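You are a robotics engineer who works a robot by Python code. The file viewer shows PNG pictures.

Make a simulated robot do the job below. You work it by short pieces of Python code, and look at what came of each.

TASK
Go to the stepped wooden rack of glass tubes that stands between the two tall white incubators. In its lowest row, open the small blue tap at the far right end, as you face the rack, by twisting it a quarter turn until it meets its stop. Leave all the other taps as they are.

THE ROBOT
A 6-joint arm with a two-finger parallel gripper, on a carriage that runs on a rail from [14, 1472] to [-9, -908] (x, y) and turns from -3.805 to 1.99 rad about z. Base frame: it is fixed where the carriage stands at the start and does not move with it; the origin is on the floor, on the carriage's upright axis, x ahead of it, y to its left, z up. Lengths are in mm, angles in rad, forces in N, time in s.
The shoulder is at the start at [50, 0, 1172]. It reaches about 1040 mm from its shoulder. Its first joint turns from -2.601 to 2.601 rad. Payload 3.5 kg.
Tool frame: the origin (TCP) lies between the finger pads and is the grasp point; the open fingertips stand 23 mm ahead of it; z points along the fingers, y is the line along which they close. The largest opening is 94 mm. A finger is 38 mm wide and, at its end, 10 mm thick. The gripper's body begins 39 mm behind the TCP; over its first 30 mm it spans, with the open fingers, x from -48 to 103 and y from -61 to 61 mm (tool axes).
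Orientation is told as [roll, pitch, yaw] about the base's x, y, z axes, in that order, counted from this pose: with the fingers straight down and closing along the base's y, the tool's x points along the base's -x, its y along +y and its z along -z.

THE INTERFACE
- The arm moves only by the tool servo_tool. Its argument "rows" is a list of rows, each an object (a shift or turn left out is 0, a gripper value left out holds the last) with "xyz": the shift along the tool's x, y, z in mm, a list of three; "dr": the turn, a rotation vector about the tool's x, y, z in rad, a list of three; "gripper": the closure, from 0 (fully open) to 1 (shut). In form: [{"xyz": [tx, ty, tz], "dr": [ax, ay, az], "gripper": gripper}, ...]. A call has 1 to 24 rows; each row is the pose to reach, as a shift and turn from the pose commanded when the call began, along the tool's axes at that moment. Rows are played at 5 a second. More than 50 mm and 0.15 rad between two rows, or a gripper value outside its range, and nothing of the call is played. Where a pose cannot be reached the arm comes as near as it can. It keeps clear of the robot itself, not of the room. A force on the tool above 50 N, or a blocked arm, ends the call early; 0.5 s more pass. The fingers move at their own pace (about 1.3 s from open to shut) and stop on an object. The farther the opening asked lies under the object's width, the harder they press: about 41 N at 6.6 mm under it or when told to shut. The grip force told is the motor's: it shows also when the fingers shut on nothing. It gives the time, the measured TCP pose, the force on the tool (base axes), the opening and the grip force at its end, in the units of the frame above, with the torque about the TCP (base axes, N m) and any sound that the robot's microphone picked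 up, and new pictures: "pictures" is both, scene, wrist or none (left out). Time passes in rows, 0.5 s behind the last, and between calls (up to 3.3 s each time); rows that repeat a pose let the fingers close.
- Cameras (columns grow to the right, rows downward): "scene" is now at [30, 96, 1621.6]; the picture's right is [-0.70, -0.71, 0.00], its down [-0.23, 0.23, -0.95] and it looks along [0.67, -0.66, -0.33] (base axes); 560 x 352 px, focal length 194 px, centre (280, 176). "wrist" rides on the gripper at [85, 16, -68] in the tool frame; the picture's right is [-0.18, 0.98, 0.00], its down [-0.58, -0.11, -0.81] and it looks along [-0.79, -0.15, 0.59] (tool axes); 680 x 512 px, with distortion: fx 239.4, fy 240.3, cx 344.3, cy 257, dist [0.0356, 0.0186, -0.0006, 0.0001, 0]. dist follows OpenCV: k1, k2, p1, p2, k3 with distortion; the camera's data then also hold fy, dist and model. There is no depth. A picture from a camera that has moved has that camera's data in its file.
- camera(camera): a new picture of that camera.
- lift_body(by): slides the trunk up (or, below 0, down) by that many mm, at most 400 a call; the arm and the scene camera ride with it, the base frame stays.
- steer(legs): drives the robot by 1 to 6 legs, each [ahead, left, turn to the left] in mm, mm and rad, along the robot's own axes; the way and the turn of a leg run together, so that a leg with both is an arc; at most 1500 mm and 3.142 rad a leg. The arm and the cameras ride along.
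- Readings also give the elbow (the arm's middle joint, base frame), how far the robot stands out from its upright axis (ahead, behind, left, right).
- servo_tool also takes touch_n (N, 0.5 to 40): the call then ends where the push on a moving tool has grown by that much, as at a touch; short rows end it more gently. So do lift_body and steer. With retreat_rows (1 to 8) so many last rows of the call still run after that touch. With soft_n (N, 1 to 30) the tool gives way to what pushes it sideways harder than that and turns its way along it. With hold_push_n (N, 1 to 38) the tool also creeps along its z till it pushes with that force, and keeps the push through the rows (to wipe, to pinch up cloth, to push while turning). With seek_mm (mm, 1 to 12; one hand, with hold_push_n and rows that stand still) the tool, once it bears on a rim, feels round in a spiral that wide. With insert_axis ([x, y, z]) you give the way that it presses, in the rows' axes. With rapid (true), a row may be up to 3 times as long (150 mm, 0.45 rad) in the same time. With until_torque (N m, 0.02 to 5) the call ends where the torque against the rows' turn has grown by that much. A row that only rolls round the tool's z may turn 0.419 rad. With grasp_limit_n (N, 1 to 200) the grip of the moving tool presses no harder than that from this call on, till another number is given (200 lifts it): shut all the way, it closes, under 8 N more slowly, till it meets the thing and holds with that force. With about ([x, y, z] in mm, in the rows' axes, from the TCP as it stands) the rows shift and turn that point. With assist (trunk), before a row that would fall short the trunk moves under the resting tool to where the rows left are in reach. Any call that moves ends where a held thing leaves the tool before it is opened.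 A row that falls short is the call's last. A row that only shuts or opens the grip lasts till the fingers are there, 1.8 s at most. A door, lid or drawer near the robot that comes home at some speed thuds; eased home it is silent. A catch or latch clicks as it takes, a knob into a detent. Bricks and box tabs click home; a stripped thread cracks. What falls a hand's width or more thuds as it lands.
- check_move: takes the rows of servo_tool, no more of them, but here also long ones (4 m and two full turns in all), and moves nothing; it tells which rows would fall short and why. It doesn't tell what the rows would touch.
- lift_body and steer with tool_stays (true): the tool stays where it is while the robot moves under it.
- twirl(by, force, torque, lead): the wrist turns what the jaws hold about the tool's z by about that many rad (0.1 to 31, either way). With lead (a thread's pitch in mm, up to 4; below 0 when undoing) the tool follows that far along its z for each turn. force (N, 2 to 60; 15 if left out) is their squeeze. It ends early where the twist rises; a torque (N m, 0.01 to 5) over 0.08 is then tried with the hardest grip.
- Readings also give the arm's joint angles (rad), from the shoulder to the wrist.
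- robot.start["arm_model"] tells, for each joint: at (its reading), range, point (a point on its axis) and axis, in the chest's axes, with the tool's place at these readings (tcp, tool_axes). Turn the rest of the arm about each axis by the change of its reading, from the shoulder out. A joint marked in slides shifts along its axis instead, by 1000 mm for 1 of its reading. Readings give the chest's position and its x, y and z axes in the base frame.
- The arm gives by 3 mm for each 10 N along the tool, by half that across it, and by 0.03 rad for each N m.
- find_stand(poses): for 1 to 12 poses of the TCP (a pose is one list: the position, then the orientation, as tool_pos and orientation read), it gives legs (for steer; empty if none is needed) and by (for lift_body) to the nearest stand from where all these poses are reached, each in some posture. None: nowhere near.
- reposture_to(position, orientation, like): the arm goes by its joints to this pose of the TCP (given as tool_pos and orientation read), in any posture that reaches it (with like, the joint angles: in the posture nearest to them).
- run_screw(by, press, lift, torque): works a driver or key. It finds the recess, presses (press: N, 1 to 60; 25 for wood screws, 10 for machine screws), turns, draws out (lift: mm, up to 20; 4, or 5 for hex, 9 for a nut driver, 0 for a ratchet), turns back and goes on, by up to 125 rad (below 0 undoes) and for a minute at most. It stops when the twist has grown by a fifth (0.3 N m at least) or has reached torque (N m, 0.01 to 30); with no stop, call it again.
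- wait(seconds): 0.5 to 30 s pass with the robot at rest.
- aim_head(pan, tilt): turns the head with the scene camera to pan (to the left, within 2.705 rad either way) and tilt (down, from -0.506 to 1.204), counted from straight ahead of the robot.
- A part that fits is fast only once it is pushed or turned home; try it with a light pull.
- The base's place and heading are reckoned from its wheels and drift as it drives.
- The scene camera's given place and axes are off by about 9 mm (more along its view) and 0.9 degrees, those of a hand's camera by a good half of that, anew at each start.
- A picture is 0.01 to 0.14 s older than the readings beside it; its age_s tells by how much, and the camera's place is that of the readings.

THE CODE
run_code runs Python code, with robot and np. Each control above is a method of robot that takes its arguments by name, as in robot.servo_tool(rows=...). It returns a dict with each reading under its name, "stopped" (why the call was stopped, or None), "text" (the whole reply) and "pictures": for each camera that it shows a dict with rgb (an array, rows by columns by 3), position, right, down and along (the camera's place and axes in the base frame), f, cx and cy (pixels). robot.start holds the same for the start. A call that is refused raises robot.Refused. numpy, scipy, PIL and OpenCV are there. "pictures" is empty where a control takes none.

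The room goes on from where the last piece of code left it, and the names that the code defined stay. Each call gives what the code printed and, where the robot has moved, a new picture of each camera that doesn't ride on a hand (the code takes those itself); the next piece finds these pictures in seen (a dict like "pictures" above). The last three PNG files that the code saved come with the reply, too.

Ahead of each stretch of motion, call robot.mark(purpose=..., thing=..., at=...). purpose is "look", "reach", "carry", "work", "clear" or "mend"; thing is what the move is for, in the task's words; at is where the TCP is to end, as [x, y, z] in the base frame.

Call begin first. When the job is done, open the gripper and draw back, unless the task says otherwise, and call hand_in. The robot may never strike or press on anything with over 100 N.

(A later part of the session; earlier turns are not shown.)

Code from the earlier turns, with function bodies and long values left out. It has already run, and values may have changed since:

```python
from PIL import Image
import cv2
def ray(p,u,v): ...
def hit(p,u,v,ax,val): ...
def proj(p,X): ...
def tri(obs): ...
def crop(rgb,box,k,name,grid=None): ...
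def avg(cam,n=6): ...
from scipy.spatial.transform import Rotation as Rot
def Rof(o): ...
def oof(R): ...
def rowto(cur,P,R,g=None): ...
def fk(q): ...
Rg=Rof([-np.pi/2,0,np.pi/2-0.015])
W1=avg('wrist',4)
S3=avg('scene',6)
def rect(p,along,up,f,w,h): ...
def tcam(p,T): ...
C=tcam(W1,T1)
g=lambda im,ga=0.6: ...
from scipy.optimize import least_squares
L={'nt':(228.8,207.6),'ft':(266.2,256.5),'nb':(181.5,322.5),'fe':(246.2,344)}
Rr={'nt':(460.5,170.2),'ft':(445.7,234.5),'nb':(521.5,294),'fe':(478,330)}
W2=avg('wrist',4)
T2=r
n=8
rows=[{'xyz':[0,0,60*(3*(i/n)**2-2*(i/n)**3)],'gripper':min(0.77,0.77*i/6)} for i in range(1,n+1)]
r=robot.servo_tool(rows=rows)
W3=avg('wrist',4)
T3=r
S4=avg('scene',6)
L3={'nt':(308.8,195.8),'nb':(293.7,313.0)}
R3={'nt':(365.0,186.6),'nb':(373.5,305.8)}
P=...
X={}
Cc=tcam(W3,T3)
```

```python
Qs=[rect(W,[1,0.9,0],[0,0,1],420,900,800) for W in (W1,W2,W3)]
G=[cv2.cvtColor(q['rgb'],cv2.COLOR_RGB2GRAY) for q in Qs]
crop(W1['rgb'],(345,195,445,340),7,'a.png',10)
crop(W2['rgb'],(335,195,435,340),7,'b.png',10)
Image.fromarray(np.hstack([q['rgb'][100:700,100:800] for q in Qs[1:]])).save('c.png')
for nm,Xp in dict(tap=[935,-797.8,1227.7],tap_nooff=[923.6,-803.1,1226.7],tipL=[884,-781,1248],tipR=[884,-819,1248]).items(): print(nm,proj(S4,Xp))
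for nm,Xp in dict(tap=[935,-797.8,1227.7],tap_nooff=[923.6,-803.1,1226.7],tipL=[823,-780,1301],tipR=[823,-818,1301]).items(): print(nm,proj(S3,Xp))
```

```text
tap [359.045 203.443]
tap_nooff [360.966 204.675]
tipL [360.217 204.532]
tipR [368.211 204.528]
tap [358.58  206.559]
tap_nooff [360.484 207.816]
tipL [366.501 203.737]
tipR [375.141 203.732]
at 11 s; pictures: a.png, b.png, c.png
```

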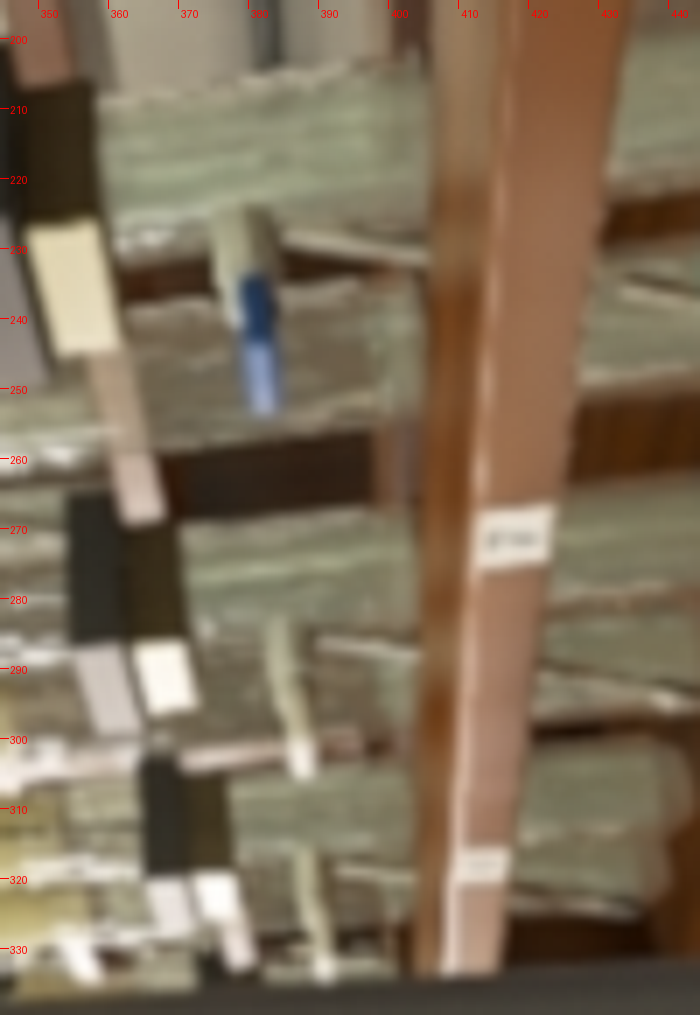

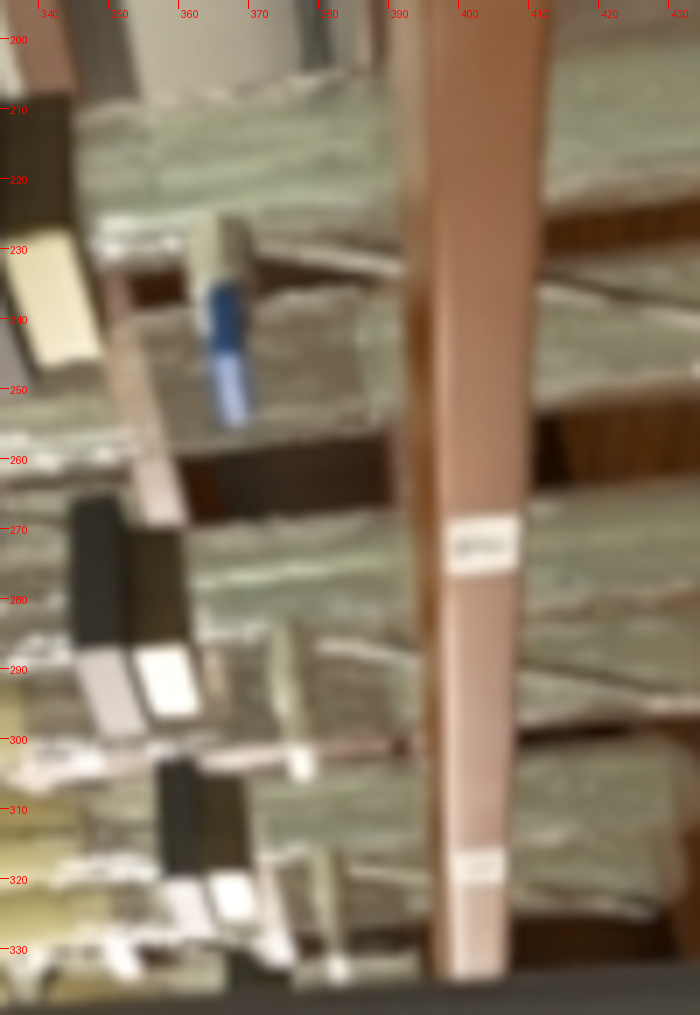

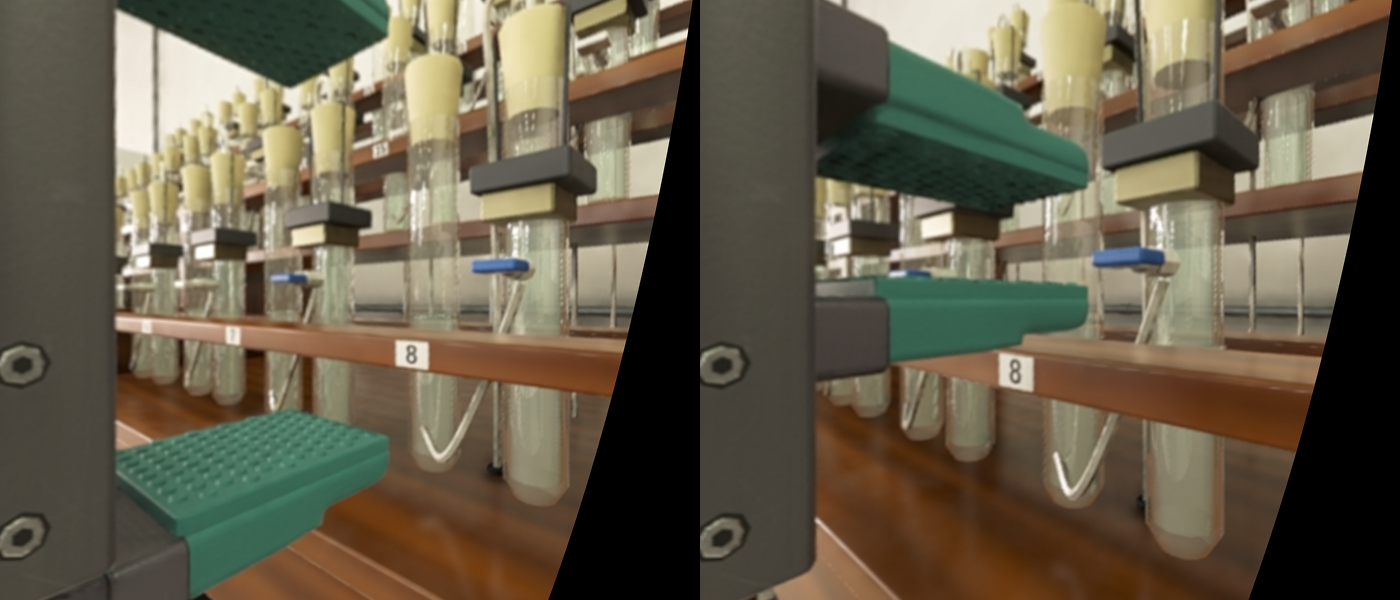

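```python
obs=[]
for k,v in P.items():
    for i in range(3): obs.append((k,0,i,v[i]))
obs+=[('label',1,0,(417.9,271.2)),('label',2,0,(413.2,318.0)),('label',1,1,(403.5,272.3)),('label',2,1,(403.0,318.2)),
('front_near',1,0,(381.4,243.3)),('front_far',1,0,(382.3,253.7)),('back_near',1,0,(380.7,233.7)),
('front_near',1,1,(366.9,245.0)),('front_far',1,1,(368.2,255.2)),('back_near',1,1,(366.2,235.0)),
('front_far',2,0,(388,305.6)),('front_far',2,1,(377.8,306.0)),('front_far',3,0,(391,334.6)),('front_far',3,1,(383,334.6)),
('clamp_far_low',1,0,(361.5,244.2)),('clamp_far_low',1,1,(349.0,245.7)),('clamp_far_low',1,2,(350.2,283.8)),
('clamp_far_low',2,0,(373.0,295.8)),('clamp_far_low',2,1,(363.3,296.6)),('clamp_far_low',2,2,(364.8,327.8))]
keys=list(P);Ws=[W1,W2,W3]
def unpack(v):
    pts={k:v[3*i:3*i+3] for i,k in enumerate(keys)};o=3*len(keys)
    step=v[o:o+3];cams=[]
    for i in range(3):
        d=v[o+3+6*i:o+9+6*i];q=dict(Ws[i]);Rm=Rot.from_rotvec(d[3:]/1000).as_matrix()
        q['position']=Ws[i]['position']+d[:3]
        for k in ['right','down','along']: q[k]=Rm@Ws[i][k]
        cams.append(q)
    return pts,step,cams,v[o+3:].reshape(3,6)
def res(v):
    pts,step,cams,d=unpack(v)
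    e=[(proj(cams[i],pts[k]+j*step)-uv)/0.35 for k,j,i,uv in obs]
    return np.r_[np.ravel(e),d[:,:3].ravel()/0.5,d[:,3:].ravel()/1.5,(np.linalg.norm(step)-155.5)/2.5]
v0=np.r_[np.ravel([X[k] for k in keys]),[3,155,0],np.zeros(18)]
s_=least_squares(res,v0);pts,step,cams,d=unpack(s_.x)
print(np.sqrt(np.mean(s_.fun**2)),step,'yaw',-step[0]/step[1]);print(d)
for k in pts: print(k,pts[k])
# in the camera-derived tool frame
def intool(cam,Xp):
    c=np.array([(Xp-cam['position'])@cam[k] for k in ['right','down','along']])
    return C['position']+c[0]*C['right']+c[1]*C['down']+c[2]*C['along']
for k in pts: print(k,intool(cams[2],pts[k]))
print('pad far tip',least_squares(lambda v:np.r_[proj(C,[v[0],v[1]-47.7,v[2]])-L['ft'],proj(C,[v[0],v[1]+47.7,v[2]])-Rr['ft']],[0,0,0]).x)
print('shelf top front',intool(cams[2],hit(cams[2],410.5,150,0,898.5)),intool(cams[2],hit(cams[0],420,160,0,898.5)))
print('finger profile',[hit(C,u,v,0,23.4) for u,v in [(390,188),(397.5,220),(403.5,222),(421,294),(427,297),(435,333)]])
```

```text
0.5660983074719453 [  2.323 156.035   0.007] yaw -0.014890177530542446
[[-0.294 -0.18  -0.107  0.701  0.723  0.383]
 [ 0.323  0.361  0.265  0.035 -0.187 -0.412]
 [-0.029 -0.181 -0.158 -0.77  -0.573  0.128]]
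front_near [ 916.442 -812.906 1226.638]
front_far [ 916.487 -792.562 1226.919]
back_near [ 932.236 -813.277 1226.633]
label [ 899.292 -770.575 1185.05 ]
lab_c1 [ 898.288 -780.326 1191.413]
lab_c2 [ 898.597 -780.122 1178.927]
lab_c3 [ 899.231 -761.264 1191.296]
clamp_far_low [ 941.601 -786.505 1252.856]
front_near [12.1    0.954 55.594]
front_far [-8.243  0.712 55.393]
back_near [12.281  0.96  71.392]
label [-29.938  42.621  37.931]
lab_c1 [-20.188  36.24   37.045]
lab_c2 [-20.371  48.726  37.351]
lab_c3 [-39.26   36.394  37.756]
clamp_far_low [-14.653 -25.212  80.432]
pad far tip [-12.638   1.008  11.505]
shelf top front [19.421 34.663 37.737] [-28.091  35.225  37.161]
finger profile [array([23.4  , 22.357,  8.557]), array([23.4  , 23.028, -8.776]), array([ 23.4  ,  24.866, -10.07 ]), array([ 23.4  ,  25.635, -37.344]), array([ 23.4  ,  26.998, -38.362]), array([ 23.4  ,  26.923, -48.002])]
at 11 s; pictures: none, as the robot has not moved
```

```python
robot.mark(purpose="reach",thing="small blue tap at the far right end of the lowest row",at=[917,-797.5,1227.7])
rows=[{'xyz':[-1.2,0,10]},{'xyz':[-2.6,0,22]},{'xyz':[-3.5,0,34]},{'xyz':[-3.5,0,45]},{'xyz':[-3.5,0,53]},{'xyz':[-3.5,0,56]}]
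print(robot.check_move(rows=rows)['text'])
r=robot.servo_tool(rows=rows,touch_n=5)
print(r['text'])
W4=avg('wrist',4);T4=r
print(W4['position'])
crop(W4['rgb'],(0,0,680,512),2,'w.png',20)
crop(g(W4['rgb'],0.75),(270,150,420,280),8,'a.png',10)
for k in pts: print(k,proj(W4,pts[k]))
S5=avg('scene',4)
crop(S5['rgb'],(320,160,420,250),10,'c.png',10)
```

```text
every row is in reach
clock: 14.0
tool_pos: [916.0, -796.4, 1227.5]
orientation: [-1.571, -0.001, 1.557]
wrist_force: [-0.9, -0.6, 1.5]
ft_torque: [0.01, 0.0, 0.03]
grip_width: 21.9
finger_force: 0.1
joint angles: [0.312, 0.0, 0.168, 0.168, -1.574, 0.298, 0.005]
elbow: [649.7, -763.5, 1228.8]
joints allow a turn about the tool's z of: [2.967, -2.967]
trunk travel left (down, up): [-753.0, 217.0]
robot x, y, heading: [-2.4, -572.6, -0.003]
stands out: [945.0, 219.0, 2252.0, 550.0]
chest position: [-4.4, -568.9, 1227.7]
chest axes: [[1.0, 0.0, 0.0], [0.0, 1.0, 0.0], [0.0, 0.0, 1.0]]
head pan, tilt: [-0.002, 0.332]
[ 847.6 -879.8 1211. ]
front_near [337.399 222.604]
front_far [345.897 253.259]
back_near [337.903 196.197]
label [442.489 300.582]
lab_c1 [430.674 293.785]
lab_c2 [460.914 290.946]
lab_c3 [426.957 310.036]
clamp_far_low [302.759 229.813]
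at 14 s; pictures: scene, w.png, a.png, c.png
```

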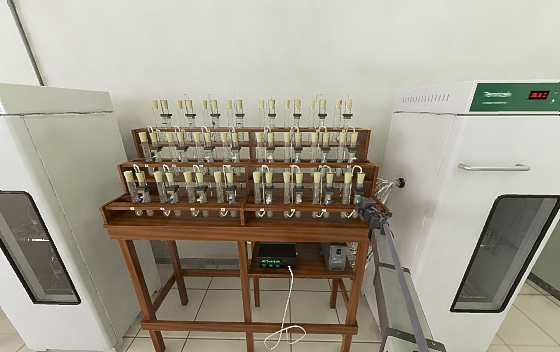

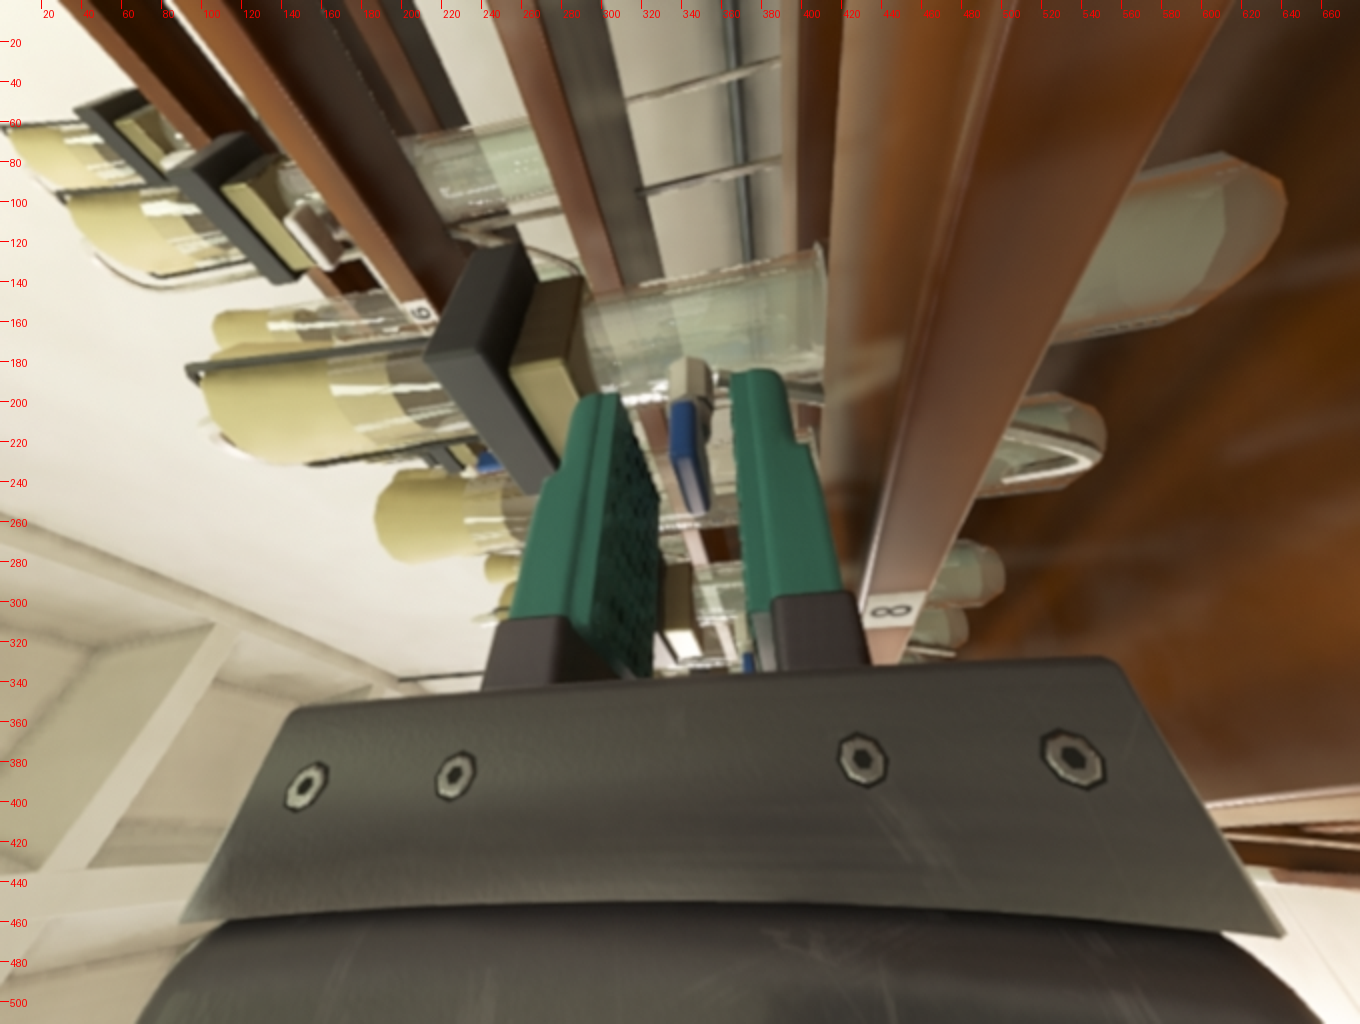

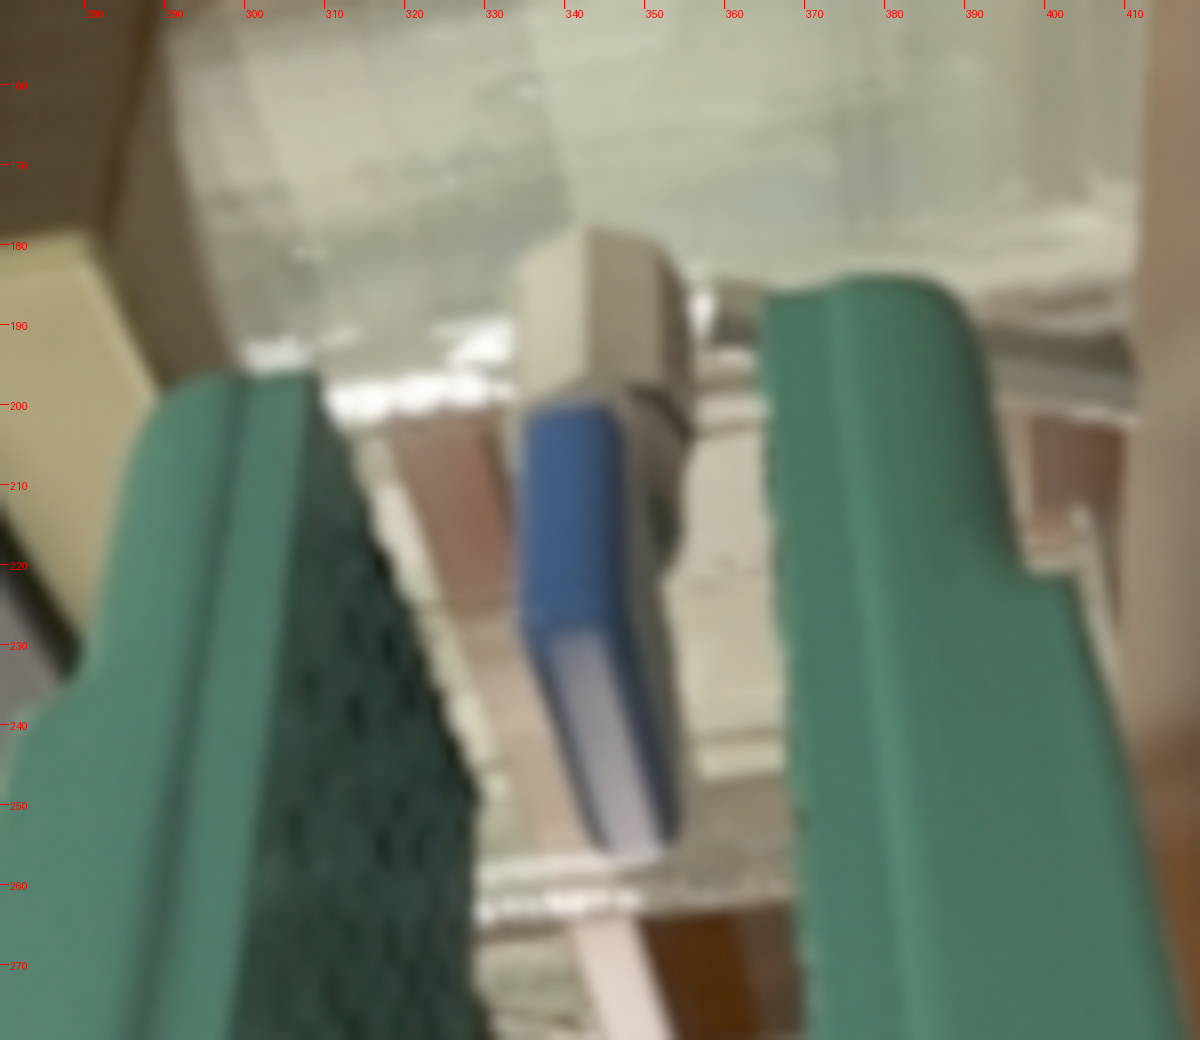

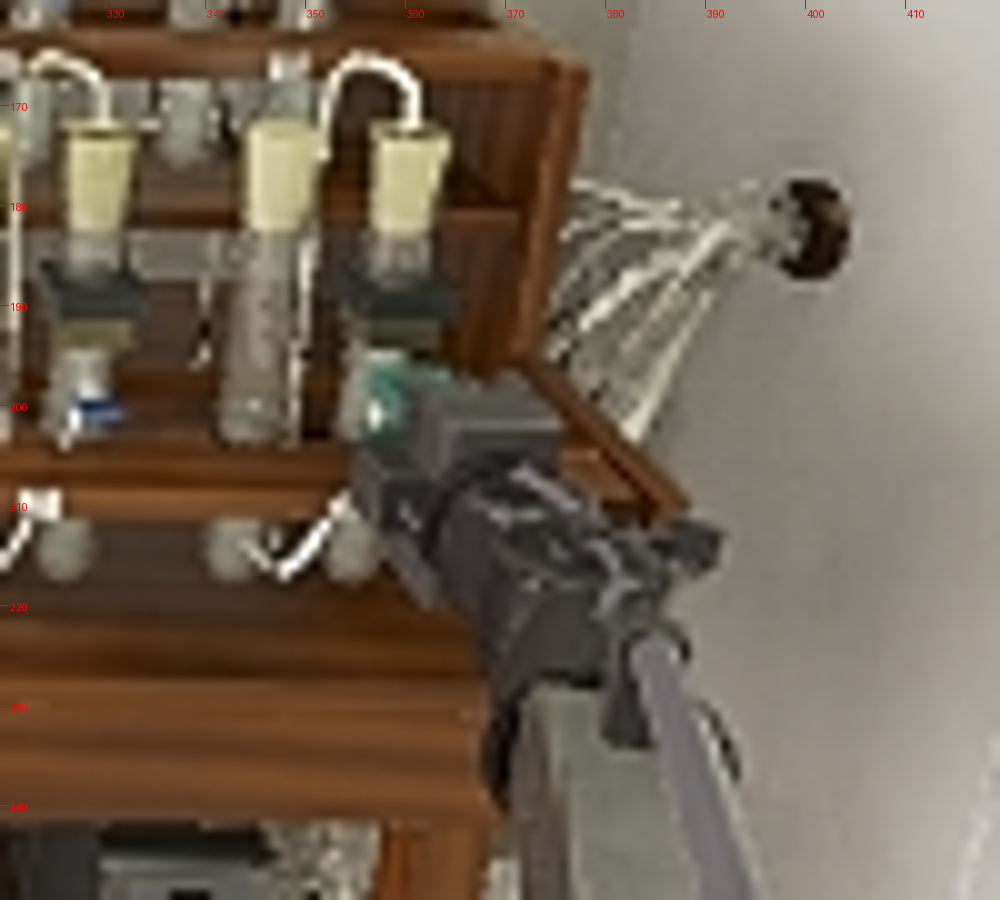

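```python
obs4=[('front_near',0,3,(340.4,228.5)),('front_far',0,3,(348.8,257.5)),('back_near',0,3,(340.6,200.0)),('label',0,3,(444.5,304.5))]
obsA=obs+obs4;Ws=[W1,W2,W3,W4]
def unpack(v):
    pts={k:v[3*i:3*i+3] for i,k in enumerate(keys)};o=3*len(keys)
    step=v[o:o+3];cams=[]
    for i in range(len(Ws)):
        d=v[o+3+6*i:o+9+6*i];q=dict(Ws[i]);Rm=Rot.from_rotvec(d[3:]/1000).as_matrix()
        q['position']=Ws[i]['position']+d[:3]
        for k in ['right','down','along']: q[k]=Rm@Ws[i][k]
        cams.append(q)
    return pts,step,cams,v[o+3:].reshape(-1,6)
def res(v):
    pts,step,cams,d=unpack(v)
    e=[(proj(cams[i],pts[k]+j*step)-uv)/0.35 for k,j,i,uv in obsA]
    return np.r_[np.ravel(e),d[:,:3].ravel()/0.6,d[:,3:].ravel()/1.5,(np.linalg.norm(step)-155.5)/2.5]
s_=least_squares(res,np.r_[np.ravel([X[k] for k in keys]),[3,155,0],np.zeros(24)]);pts,step,cams,d=unpack(s_.x)
print(np.sqrt(np.mean(s_.fun**2)),step);print(d)
for k in keys[:4]: print(k,intool(cams[3],pts[k]))
```

```text
0.6227394409448874 [  2.245 154.542   0.015]
[[-0.324  0.131 -0.418  0.663  1.03   0.533]
 [ 0.383  0.696  0.119 -0.005  0.127 -0.137]
 [-0.421  0.223 -0.362 -0.783 -0.488  0.635]
 [ 0.362 -1.051  0.661  0.125 -0.288 -0.343]]
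front_near [16.764  1.495 -2.754]
front_far [-3.672  1.26  -2.317]
back_near [16.491  1.406 14.042]
label [-25.302  42.689 -19.381]
at 14 s; pictures: none, as the robot has not moved
```

```python
robot.mark(purpose="reach",thing="small blue tap at the far right end of the lowest row",at=[916.5,-797,1227.6])
r=robot.servo_tool(rows=[{'gripper':1.0}],grasp_limit_n=20)
print(r['text'])
W5=avg('wrist',3);T5=r
crop(g(W5['rgb'],0.75),(240,120,480,340),5,'a.png',10)
```

```text
clock: 15.4
tool_pos: [915.2, -796.0, 1227.4]
orientation: [-1.568, 0.002, 1.558]
wrist_force: [-1.6, 0.8, 0.4]
mean force: [-0.19, -0.02, -0.26]
ft_torque: [-0.02, -0.04, -0.01]
grip_width: 6.0
finger_force: 27.5
joint angles: [0.312, 0.0, 0.168, 0.168, -1.574, 0.3, 0.003]
elbow: [649.9, -761.6, 1230.1]
joints allow a turn about the tool's z of: [2.967, -2.967]
trunk travel left (down, up): [-753.0, 217.0]
robot x, y, heading: [-2.4, -572.6, -0.003]
stands out: [944.0, 218.0, 2252.0, 550.0]
chest position: [-4.1, -569.0, 1227.6]
chest axes: [[1.0, 0.0, -0.0004], [0.0, 1.0, 0.0001], [0.0004, -0.0001, 1.0]]
head pan, tilt: [-0.002, 0.332]
at 15 s; pictures: scene, a.png
```

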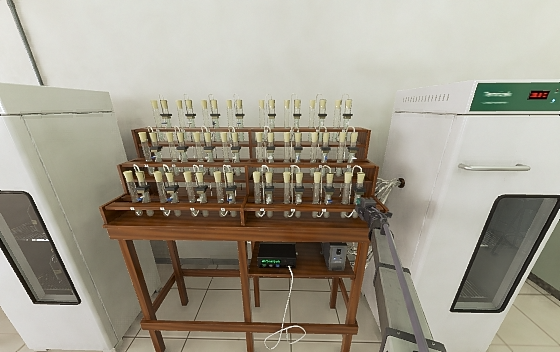

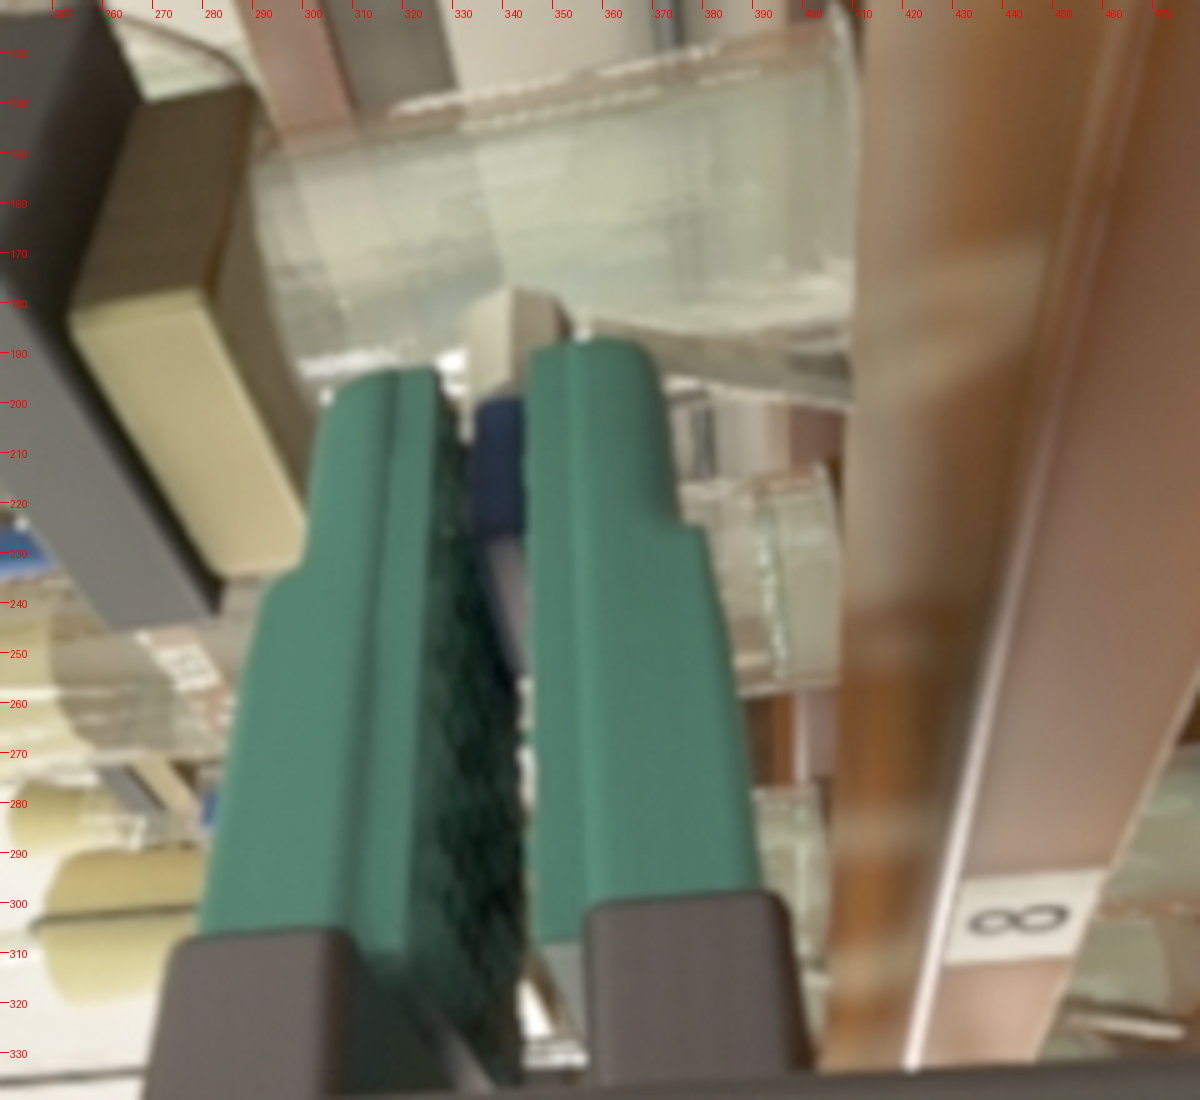

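```python
robot.mark(purpose="work",thing="small blue tap at the far right end of the lowest row",at=[916,-796.5,1227.6])
ang=[0.015,0.035,0.06,0.09,0.13,0.18,0.25,0.33,0.42,0.5]
rows=[{'dr':[0,0,-a]} for a in ang]
print(robot.check_move(rows=rows+[{'dr':[0,0,-1.7]}])['text'])
r=robot.servo_tool(rows=rows,until_torque=0.15)
print(r['text'])
W6=avg('wrist',3);T6=r
crop(g(W6['rgb'],0.75),(240,120,480,340),5,'a.png',10)
```

```text
every row is in reach
clock: 17.8
tool_pos: [915.1, -796.7, 1227.1]
orientation: [-1.567, 0.497, 1.56]
wrist_force: [-7.2, 0.6, -14.1]
ft_torque: [0.02, -0.02, -0.04]
grip_width: 6.0
finger_force: 20.4
joint angles: [0.312, 0.0, 0.166, 0.166, -1.578, 0.298, -0.49]
elbow: [647.8, -764.6, 1229.7]
joints allow a turn about the tool's z of: [3.491, -2.443]
trunk travel left (down, up): [-753.0, 217.0]
robot x, y, heading: [-2.4, -572.6, -0.003]
stands out: [944.0, 219.0, 2252.0, 550.0]
chest position: [-4.6, -569.2, 1227.6]
chest axes: [[1.0, 0.0, -0.001], [0.0, 1.0, 0.0003], [0.001, -0.0003, 1.0]]
head pan, tilt: [-0.002, 0.332]
at 18 s; pictures: scene, a.png
```

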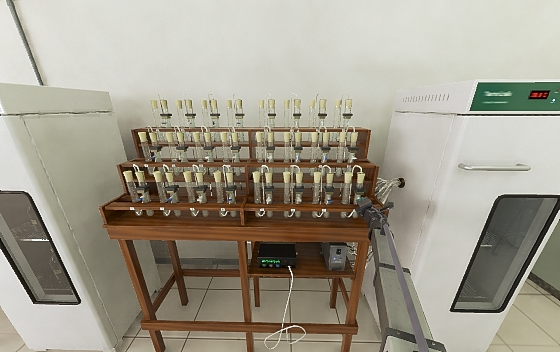

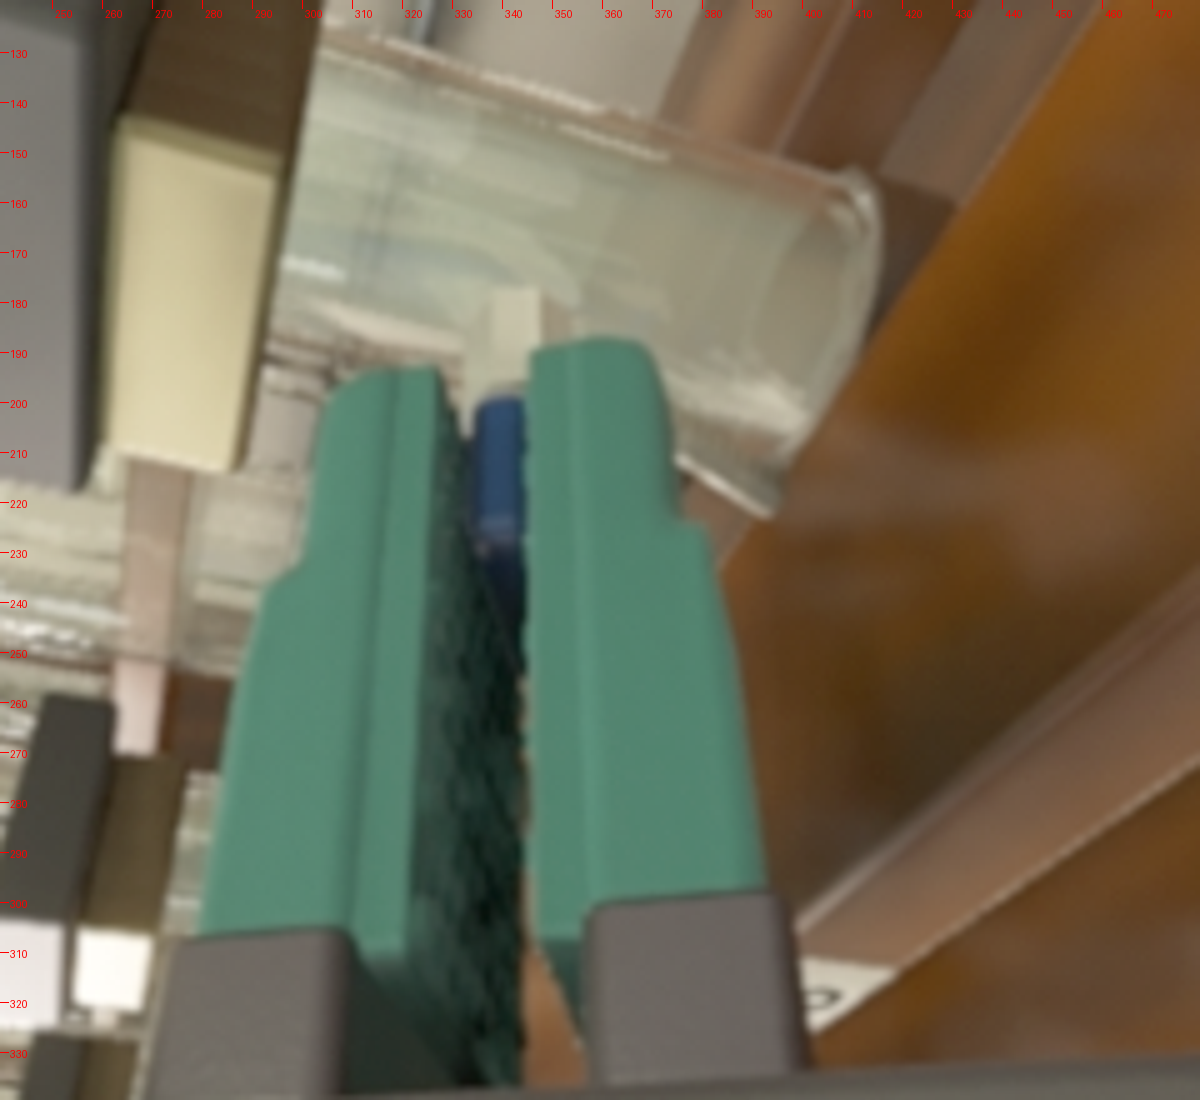

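```python
r=robot.wait(seconds=0.5)
print(r['text'])
W7=avg('wrist',3);T7=r
for W,T in ((W4,T4),(W5,T5),(W6,T6),(W7,T7)):
    Rw=np.c_[W['right'],W['down'],W['along']]@np.c_[C['right'],C['down'],C['along']].T
    print(W['position']-Rw@C['position'],oof(Rw),T['tool_pos'])
crop(W7['rgb'],(0,0,680,512),2,'w.png',20)
S6=avg('scene',4)
crop(S6['rgb'],(320,160,420,250),10,'c.png',10)
```

```text
clock: 18.3
tool_pos: [915.1, -796.7, 1227.1]
orientation: [-1.567, 0.497, 1.56]
wrist_force: [-5.5, 0.7, -11.1]
mean force: [-5.91, 1.02, -13.04]
ft_torque: [-0.01, -0.15, -0.11]
grip_width: 6.1
finger_force: 20.6
joint angles: [0.312, 0.0, 0.166, 0.166, -1.58, 0.298, -0.489]
elbow: [647.8, -764.6, 1229.7]
trunk travel left (down, up): [-753.0, 217.0]
robot x, y, heading: [-2.4, -572.6, -0.003]
stands out: [944.0, 218.0, 2252.0, 550.0]
chest position: [-4.7, -569.2, 1227.6]
chest axes: [[1.0, 0.0, -0.001], [0.0, 1.0, 0.0003], [0.001, -0.0003, 1.0]]
head pan, tilt: [-0.002, 0.332]
[ 916.627 -795.64  1227.053] [-1.57  -0.002  1.559] [916.0, -796.4, 1227.5]
[ 915.923 -797.288 1226.659] [-1.569  0.001  1.558] [915.2, -796.0, 1227.4]
[ 914.158 -797.594 1225.853] [-1.567  0.497  1.559] [915.1, -796.7, 1227.1]
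[ 914.115 -797.593 1225.854] [-1.567  0.497  1.559] [915.1, -796.7, 1227.1]
at 18 s; pictures: scene, w.png, c.png
```

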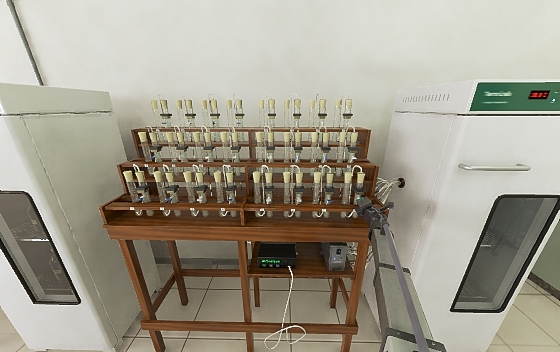

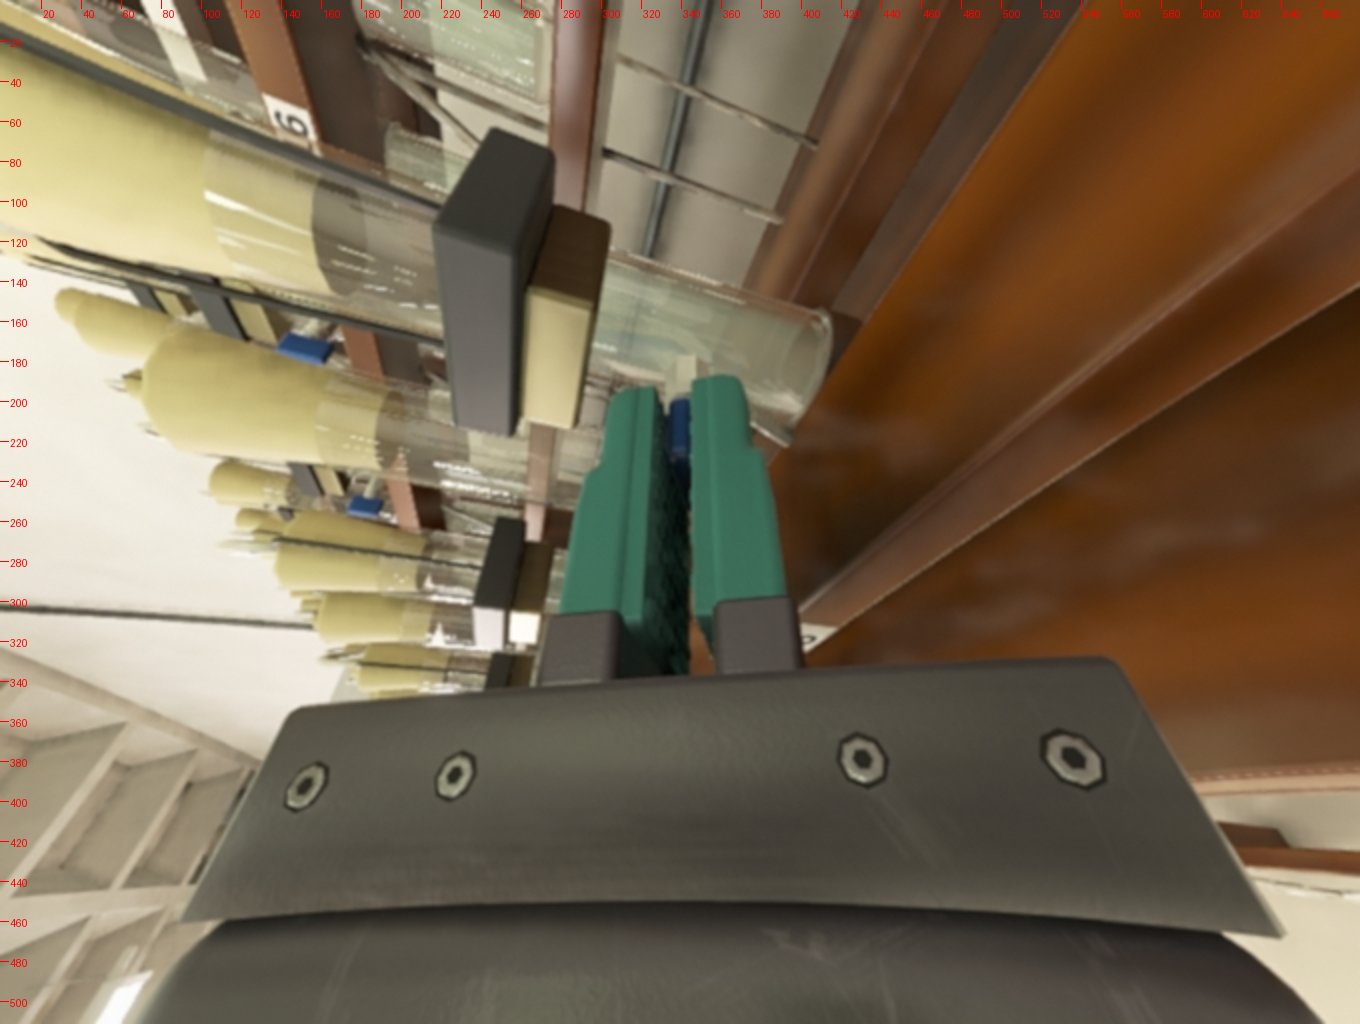

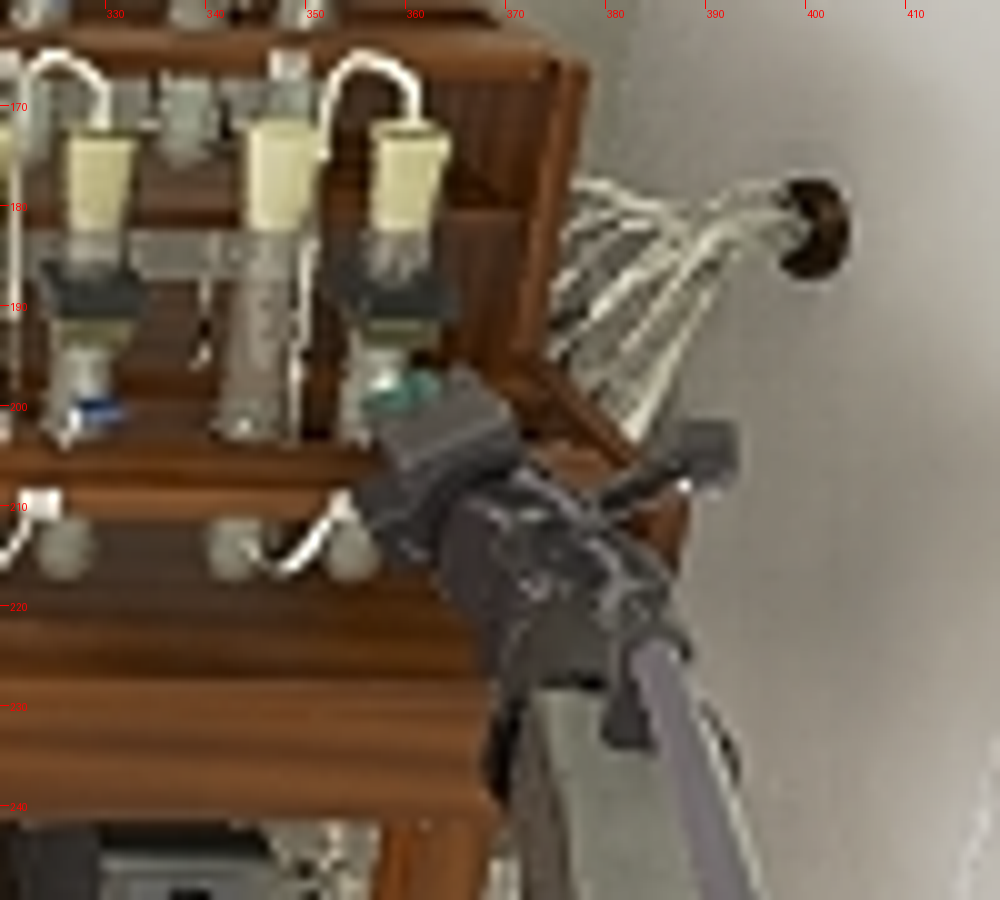

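```python
def pose(th,c,dx=0.0):
    c=np.array(c,float)
    def mk(phi):
        R=Rot.from_rotvec([0,phi,0]).as_matrix()@Rg@Rot.from_rotvec([0,0,-th]).as_matrix()
        return Rg@c-R@c+np.array([dx,0,0]),R
    from scipy.optimize import brentq
    phi=brentq(lambda f:(mk(f)[0]-172*mk(f)[1][:,2])[2],-0.2,0.2)
    return mk(phi)
def rel(a,b,**k): return dict(xyz=(a[1].T@(b[0]-a[0])).tolist(),dr=Rot.from_matrix(a[1].T@b[1]).as_rotvec().tolist(),**k)
now=pose(0.5,[0,0,15])
cc=[3.2,0,15]
ths=[0.54,0.61,0.70,0.80,0.90,1.00,1.09,1.16,1.2]
seq=[pose(t,cc,-0.7) for t in ths]
rows=[rel(now,b) for b in seq]
print(seq[0][0],seq[-1][0])
ck=robot.check_move(rows=rows)['text'];print(ck)
if 'every row' in ck:
    r=robot.servo_tool(rows=rows,until_torque=0.2)
    print(r['text']);now=seq[-1]
    W8=avg('wrist',3);T8=r
    crop(g(W8['rgb'],0.75),(240,120,480,340),5,'a.png',10)
```

```text
[-0.721 -0.455 -1.514] [-0.776 -2.04  -2.743]
every row is in reach
clock: 20.4
tool_pos: [915.8, -797.5, 1225.7]
orientation: [-1.536, 1.202, 1.593]
wrist_force: [-1.7, 3.5, 0.1]
ft_torque: [-0.01, 0.09, 0.37]
grip_width: 6.0
finger_force: 20.3
joint angles: [0.314, 0.0, 0.168, 0.168, -1.613, 0.305, -1.161]
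elbow: [646.9, -769.1, 1227.3]
joints allow a turn about the tool's z of: [4.189, -1.745]
trunk travel left (down, up): [-753.0, 217.0]
robot x, y, heading: [-2.4, -572.6, -0.003]
stands out: [944.0, 219.0, 2252.0, 550.0]
chest position: [-3.5, -567.5, 1228.1]
chest axes: [[1.0, 0.0, -0.0001], [0.0, 1.0, -0.0002], [0.0001, 0.0002, 1.0]]
head pan, tilt: [-0.002, 0.332]
at 20 s; pictures: scene, a.png
```

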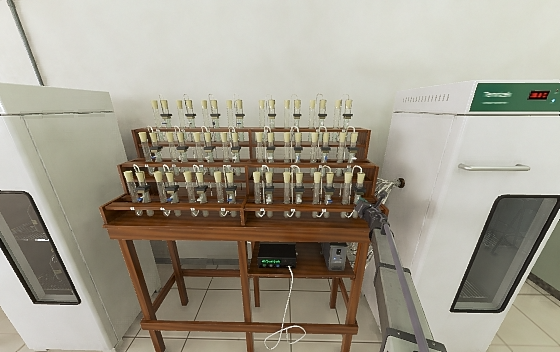

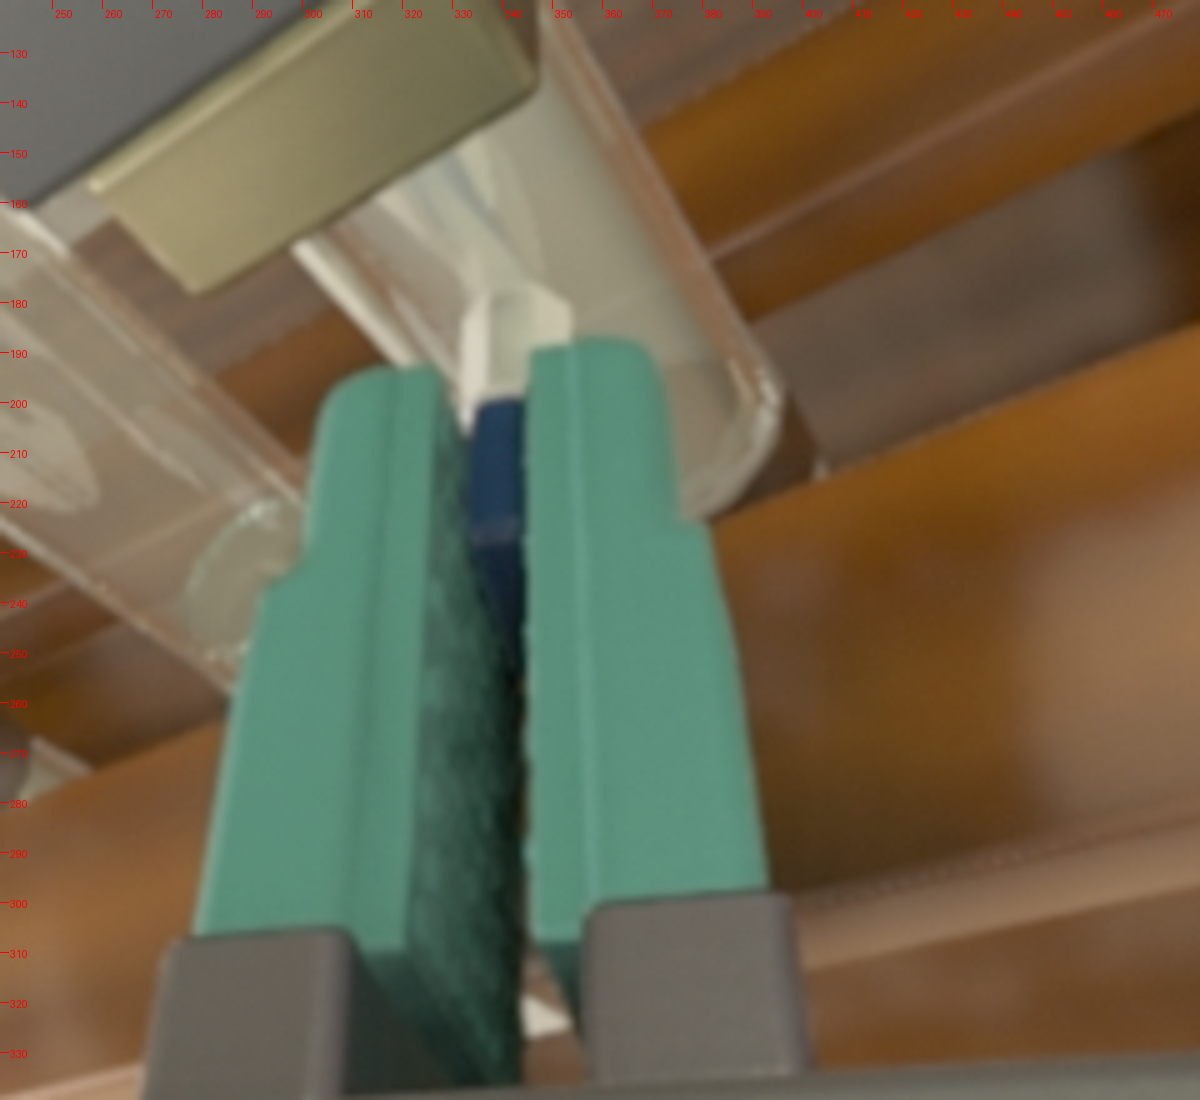

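```python
cc=[2.8,0.4,15]
ths=[1.24,1.30,1.37,1.43,1.48,1.515,1.54,1.56,1.575,1.59,1.605,1.62,1.635,1.65,1.665,1.68,1.695,1.71]
seq=[pose(t,cc,-0.8) for t in ths]
rows=[rel(now,b) for b in seq]
ck=robot.check_move(rows=rows)['text'];print(ck)
def rollof(T):
    return Rot.from_matrix(Rg.T@Rof(T['orientation'])).as_rotvec()
if 'every row' in ck:
    r=robot.servo_tool(rows=rows,until_torque=0.15)
    print(r['text'],r['stopped'],rollof(r))
    W9=avg('wrist',3);T9=r
    crop(g(W9['rgb'],0.75),(240,120,480,340),5,'a.png',10)
    crop(W9['rgb'],(0,0,680,512),2,'w.png',20)
```

```text
every row is in reach
clock: 23.0
tool_pos: [915.5, -799.5, 1225.9]
orientation: [0.07, 1.558, -3.079]
wrist_force: [-0.5, 1.1, 0.3]
ft_torque: [0.17, 0.33, 0.04]
grip_width: 6.0
finger_force: 20.3
joint angles: [0.316, 0.0, 0.168, 0.168, -1.614, 0.305, -1.529]
elbow: [648.2, -767.1, 1228.4]
joints allow a turn about the tool's z of: [4.538, -1.396]
trunk travel left (down, up): [-753.0, 217.0]
robot x, y, heading: [-2.4, -572.7, -0.003]
stands out: [944.0, 218.0, 2252.0, 550.0]
chest position: [-3.7, -567.6, 1227.9]
chest axes: [[1.0, -0.0001, 0.0001], [0.0001, 1.0, -0.0002], [-0.0001, 0.0002, 1.0]]
head pan, tilt: [-0.002, 0.332]
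stopped in row 11: the torque grew by the amount asked; the commanded pose is now the measured one stopped in row 11: the torque grew by the amount asked; the commanded pose is now the measured one [-0.004 -0.016 -1.572]
at 23 s; pictures: scene, a.png, w.png
```

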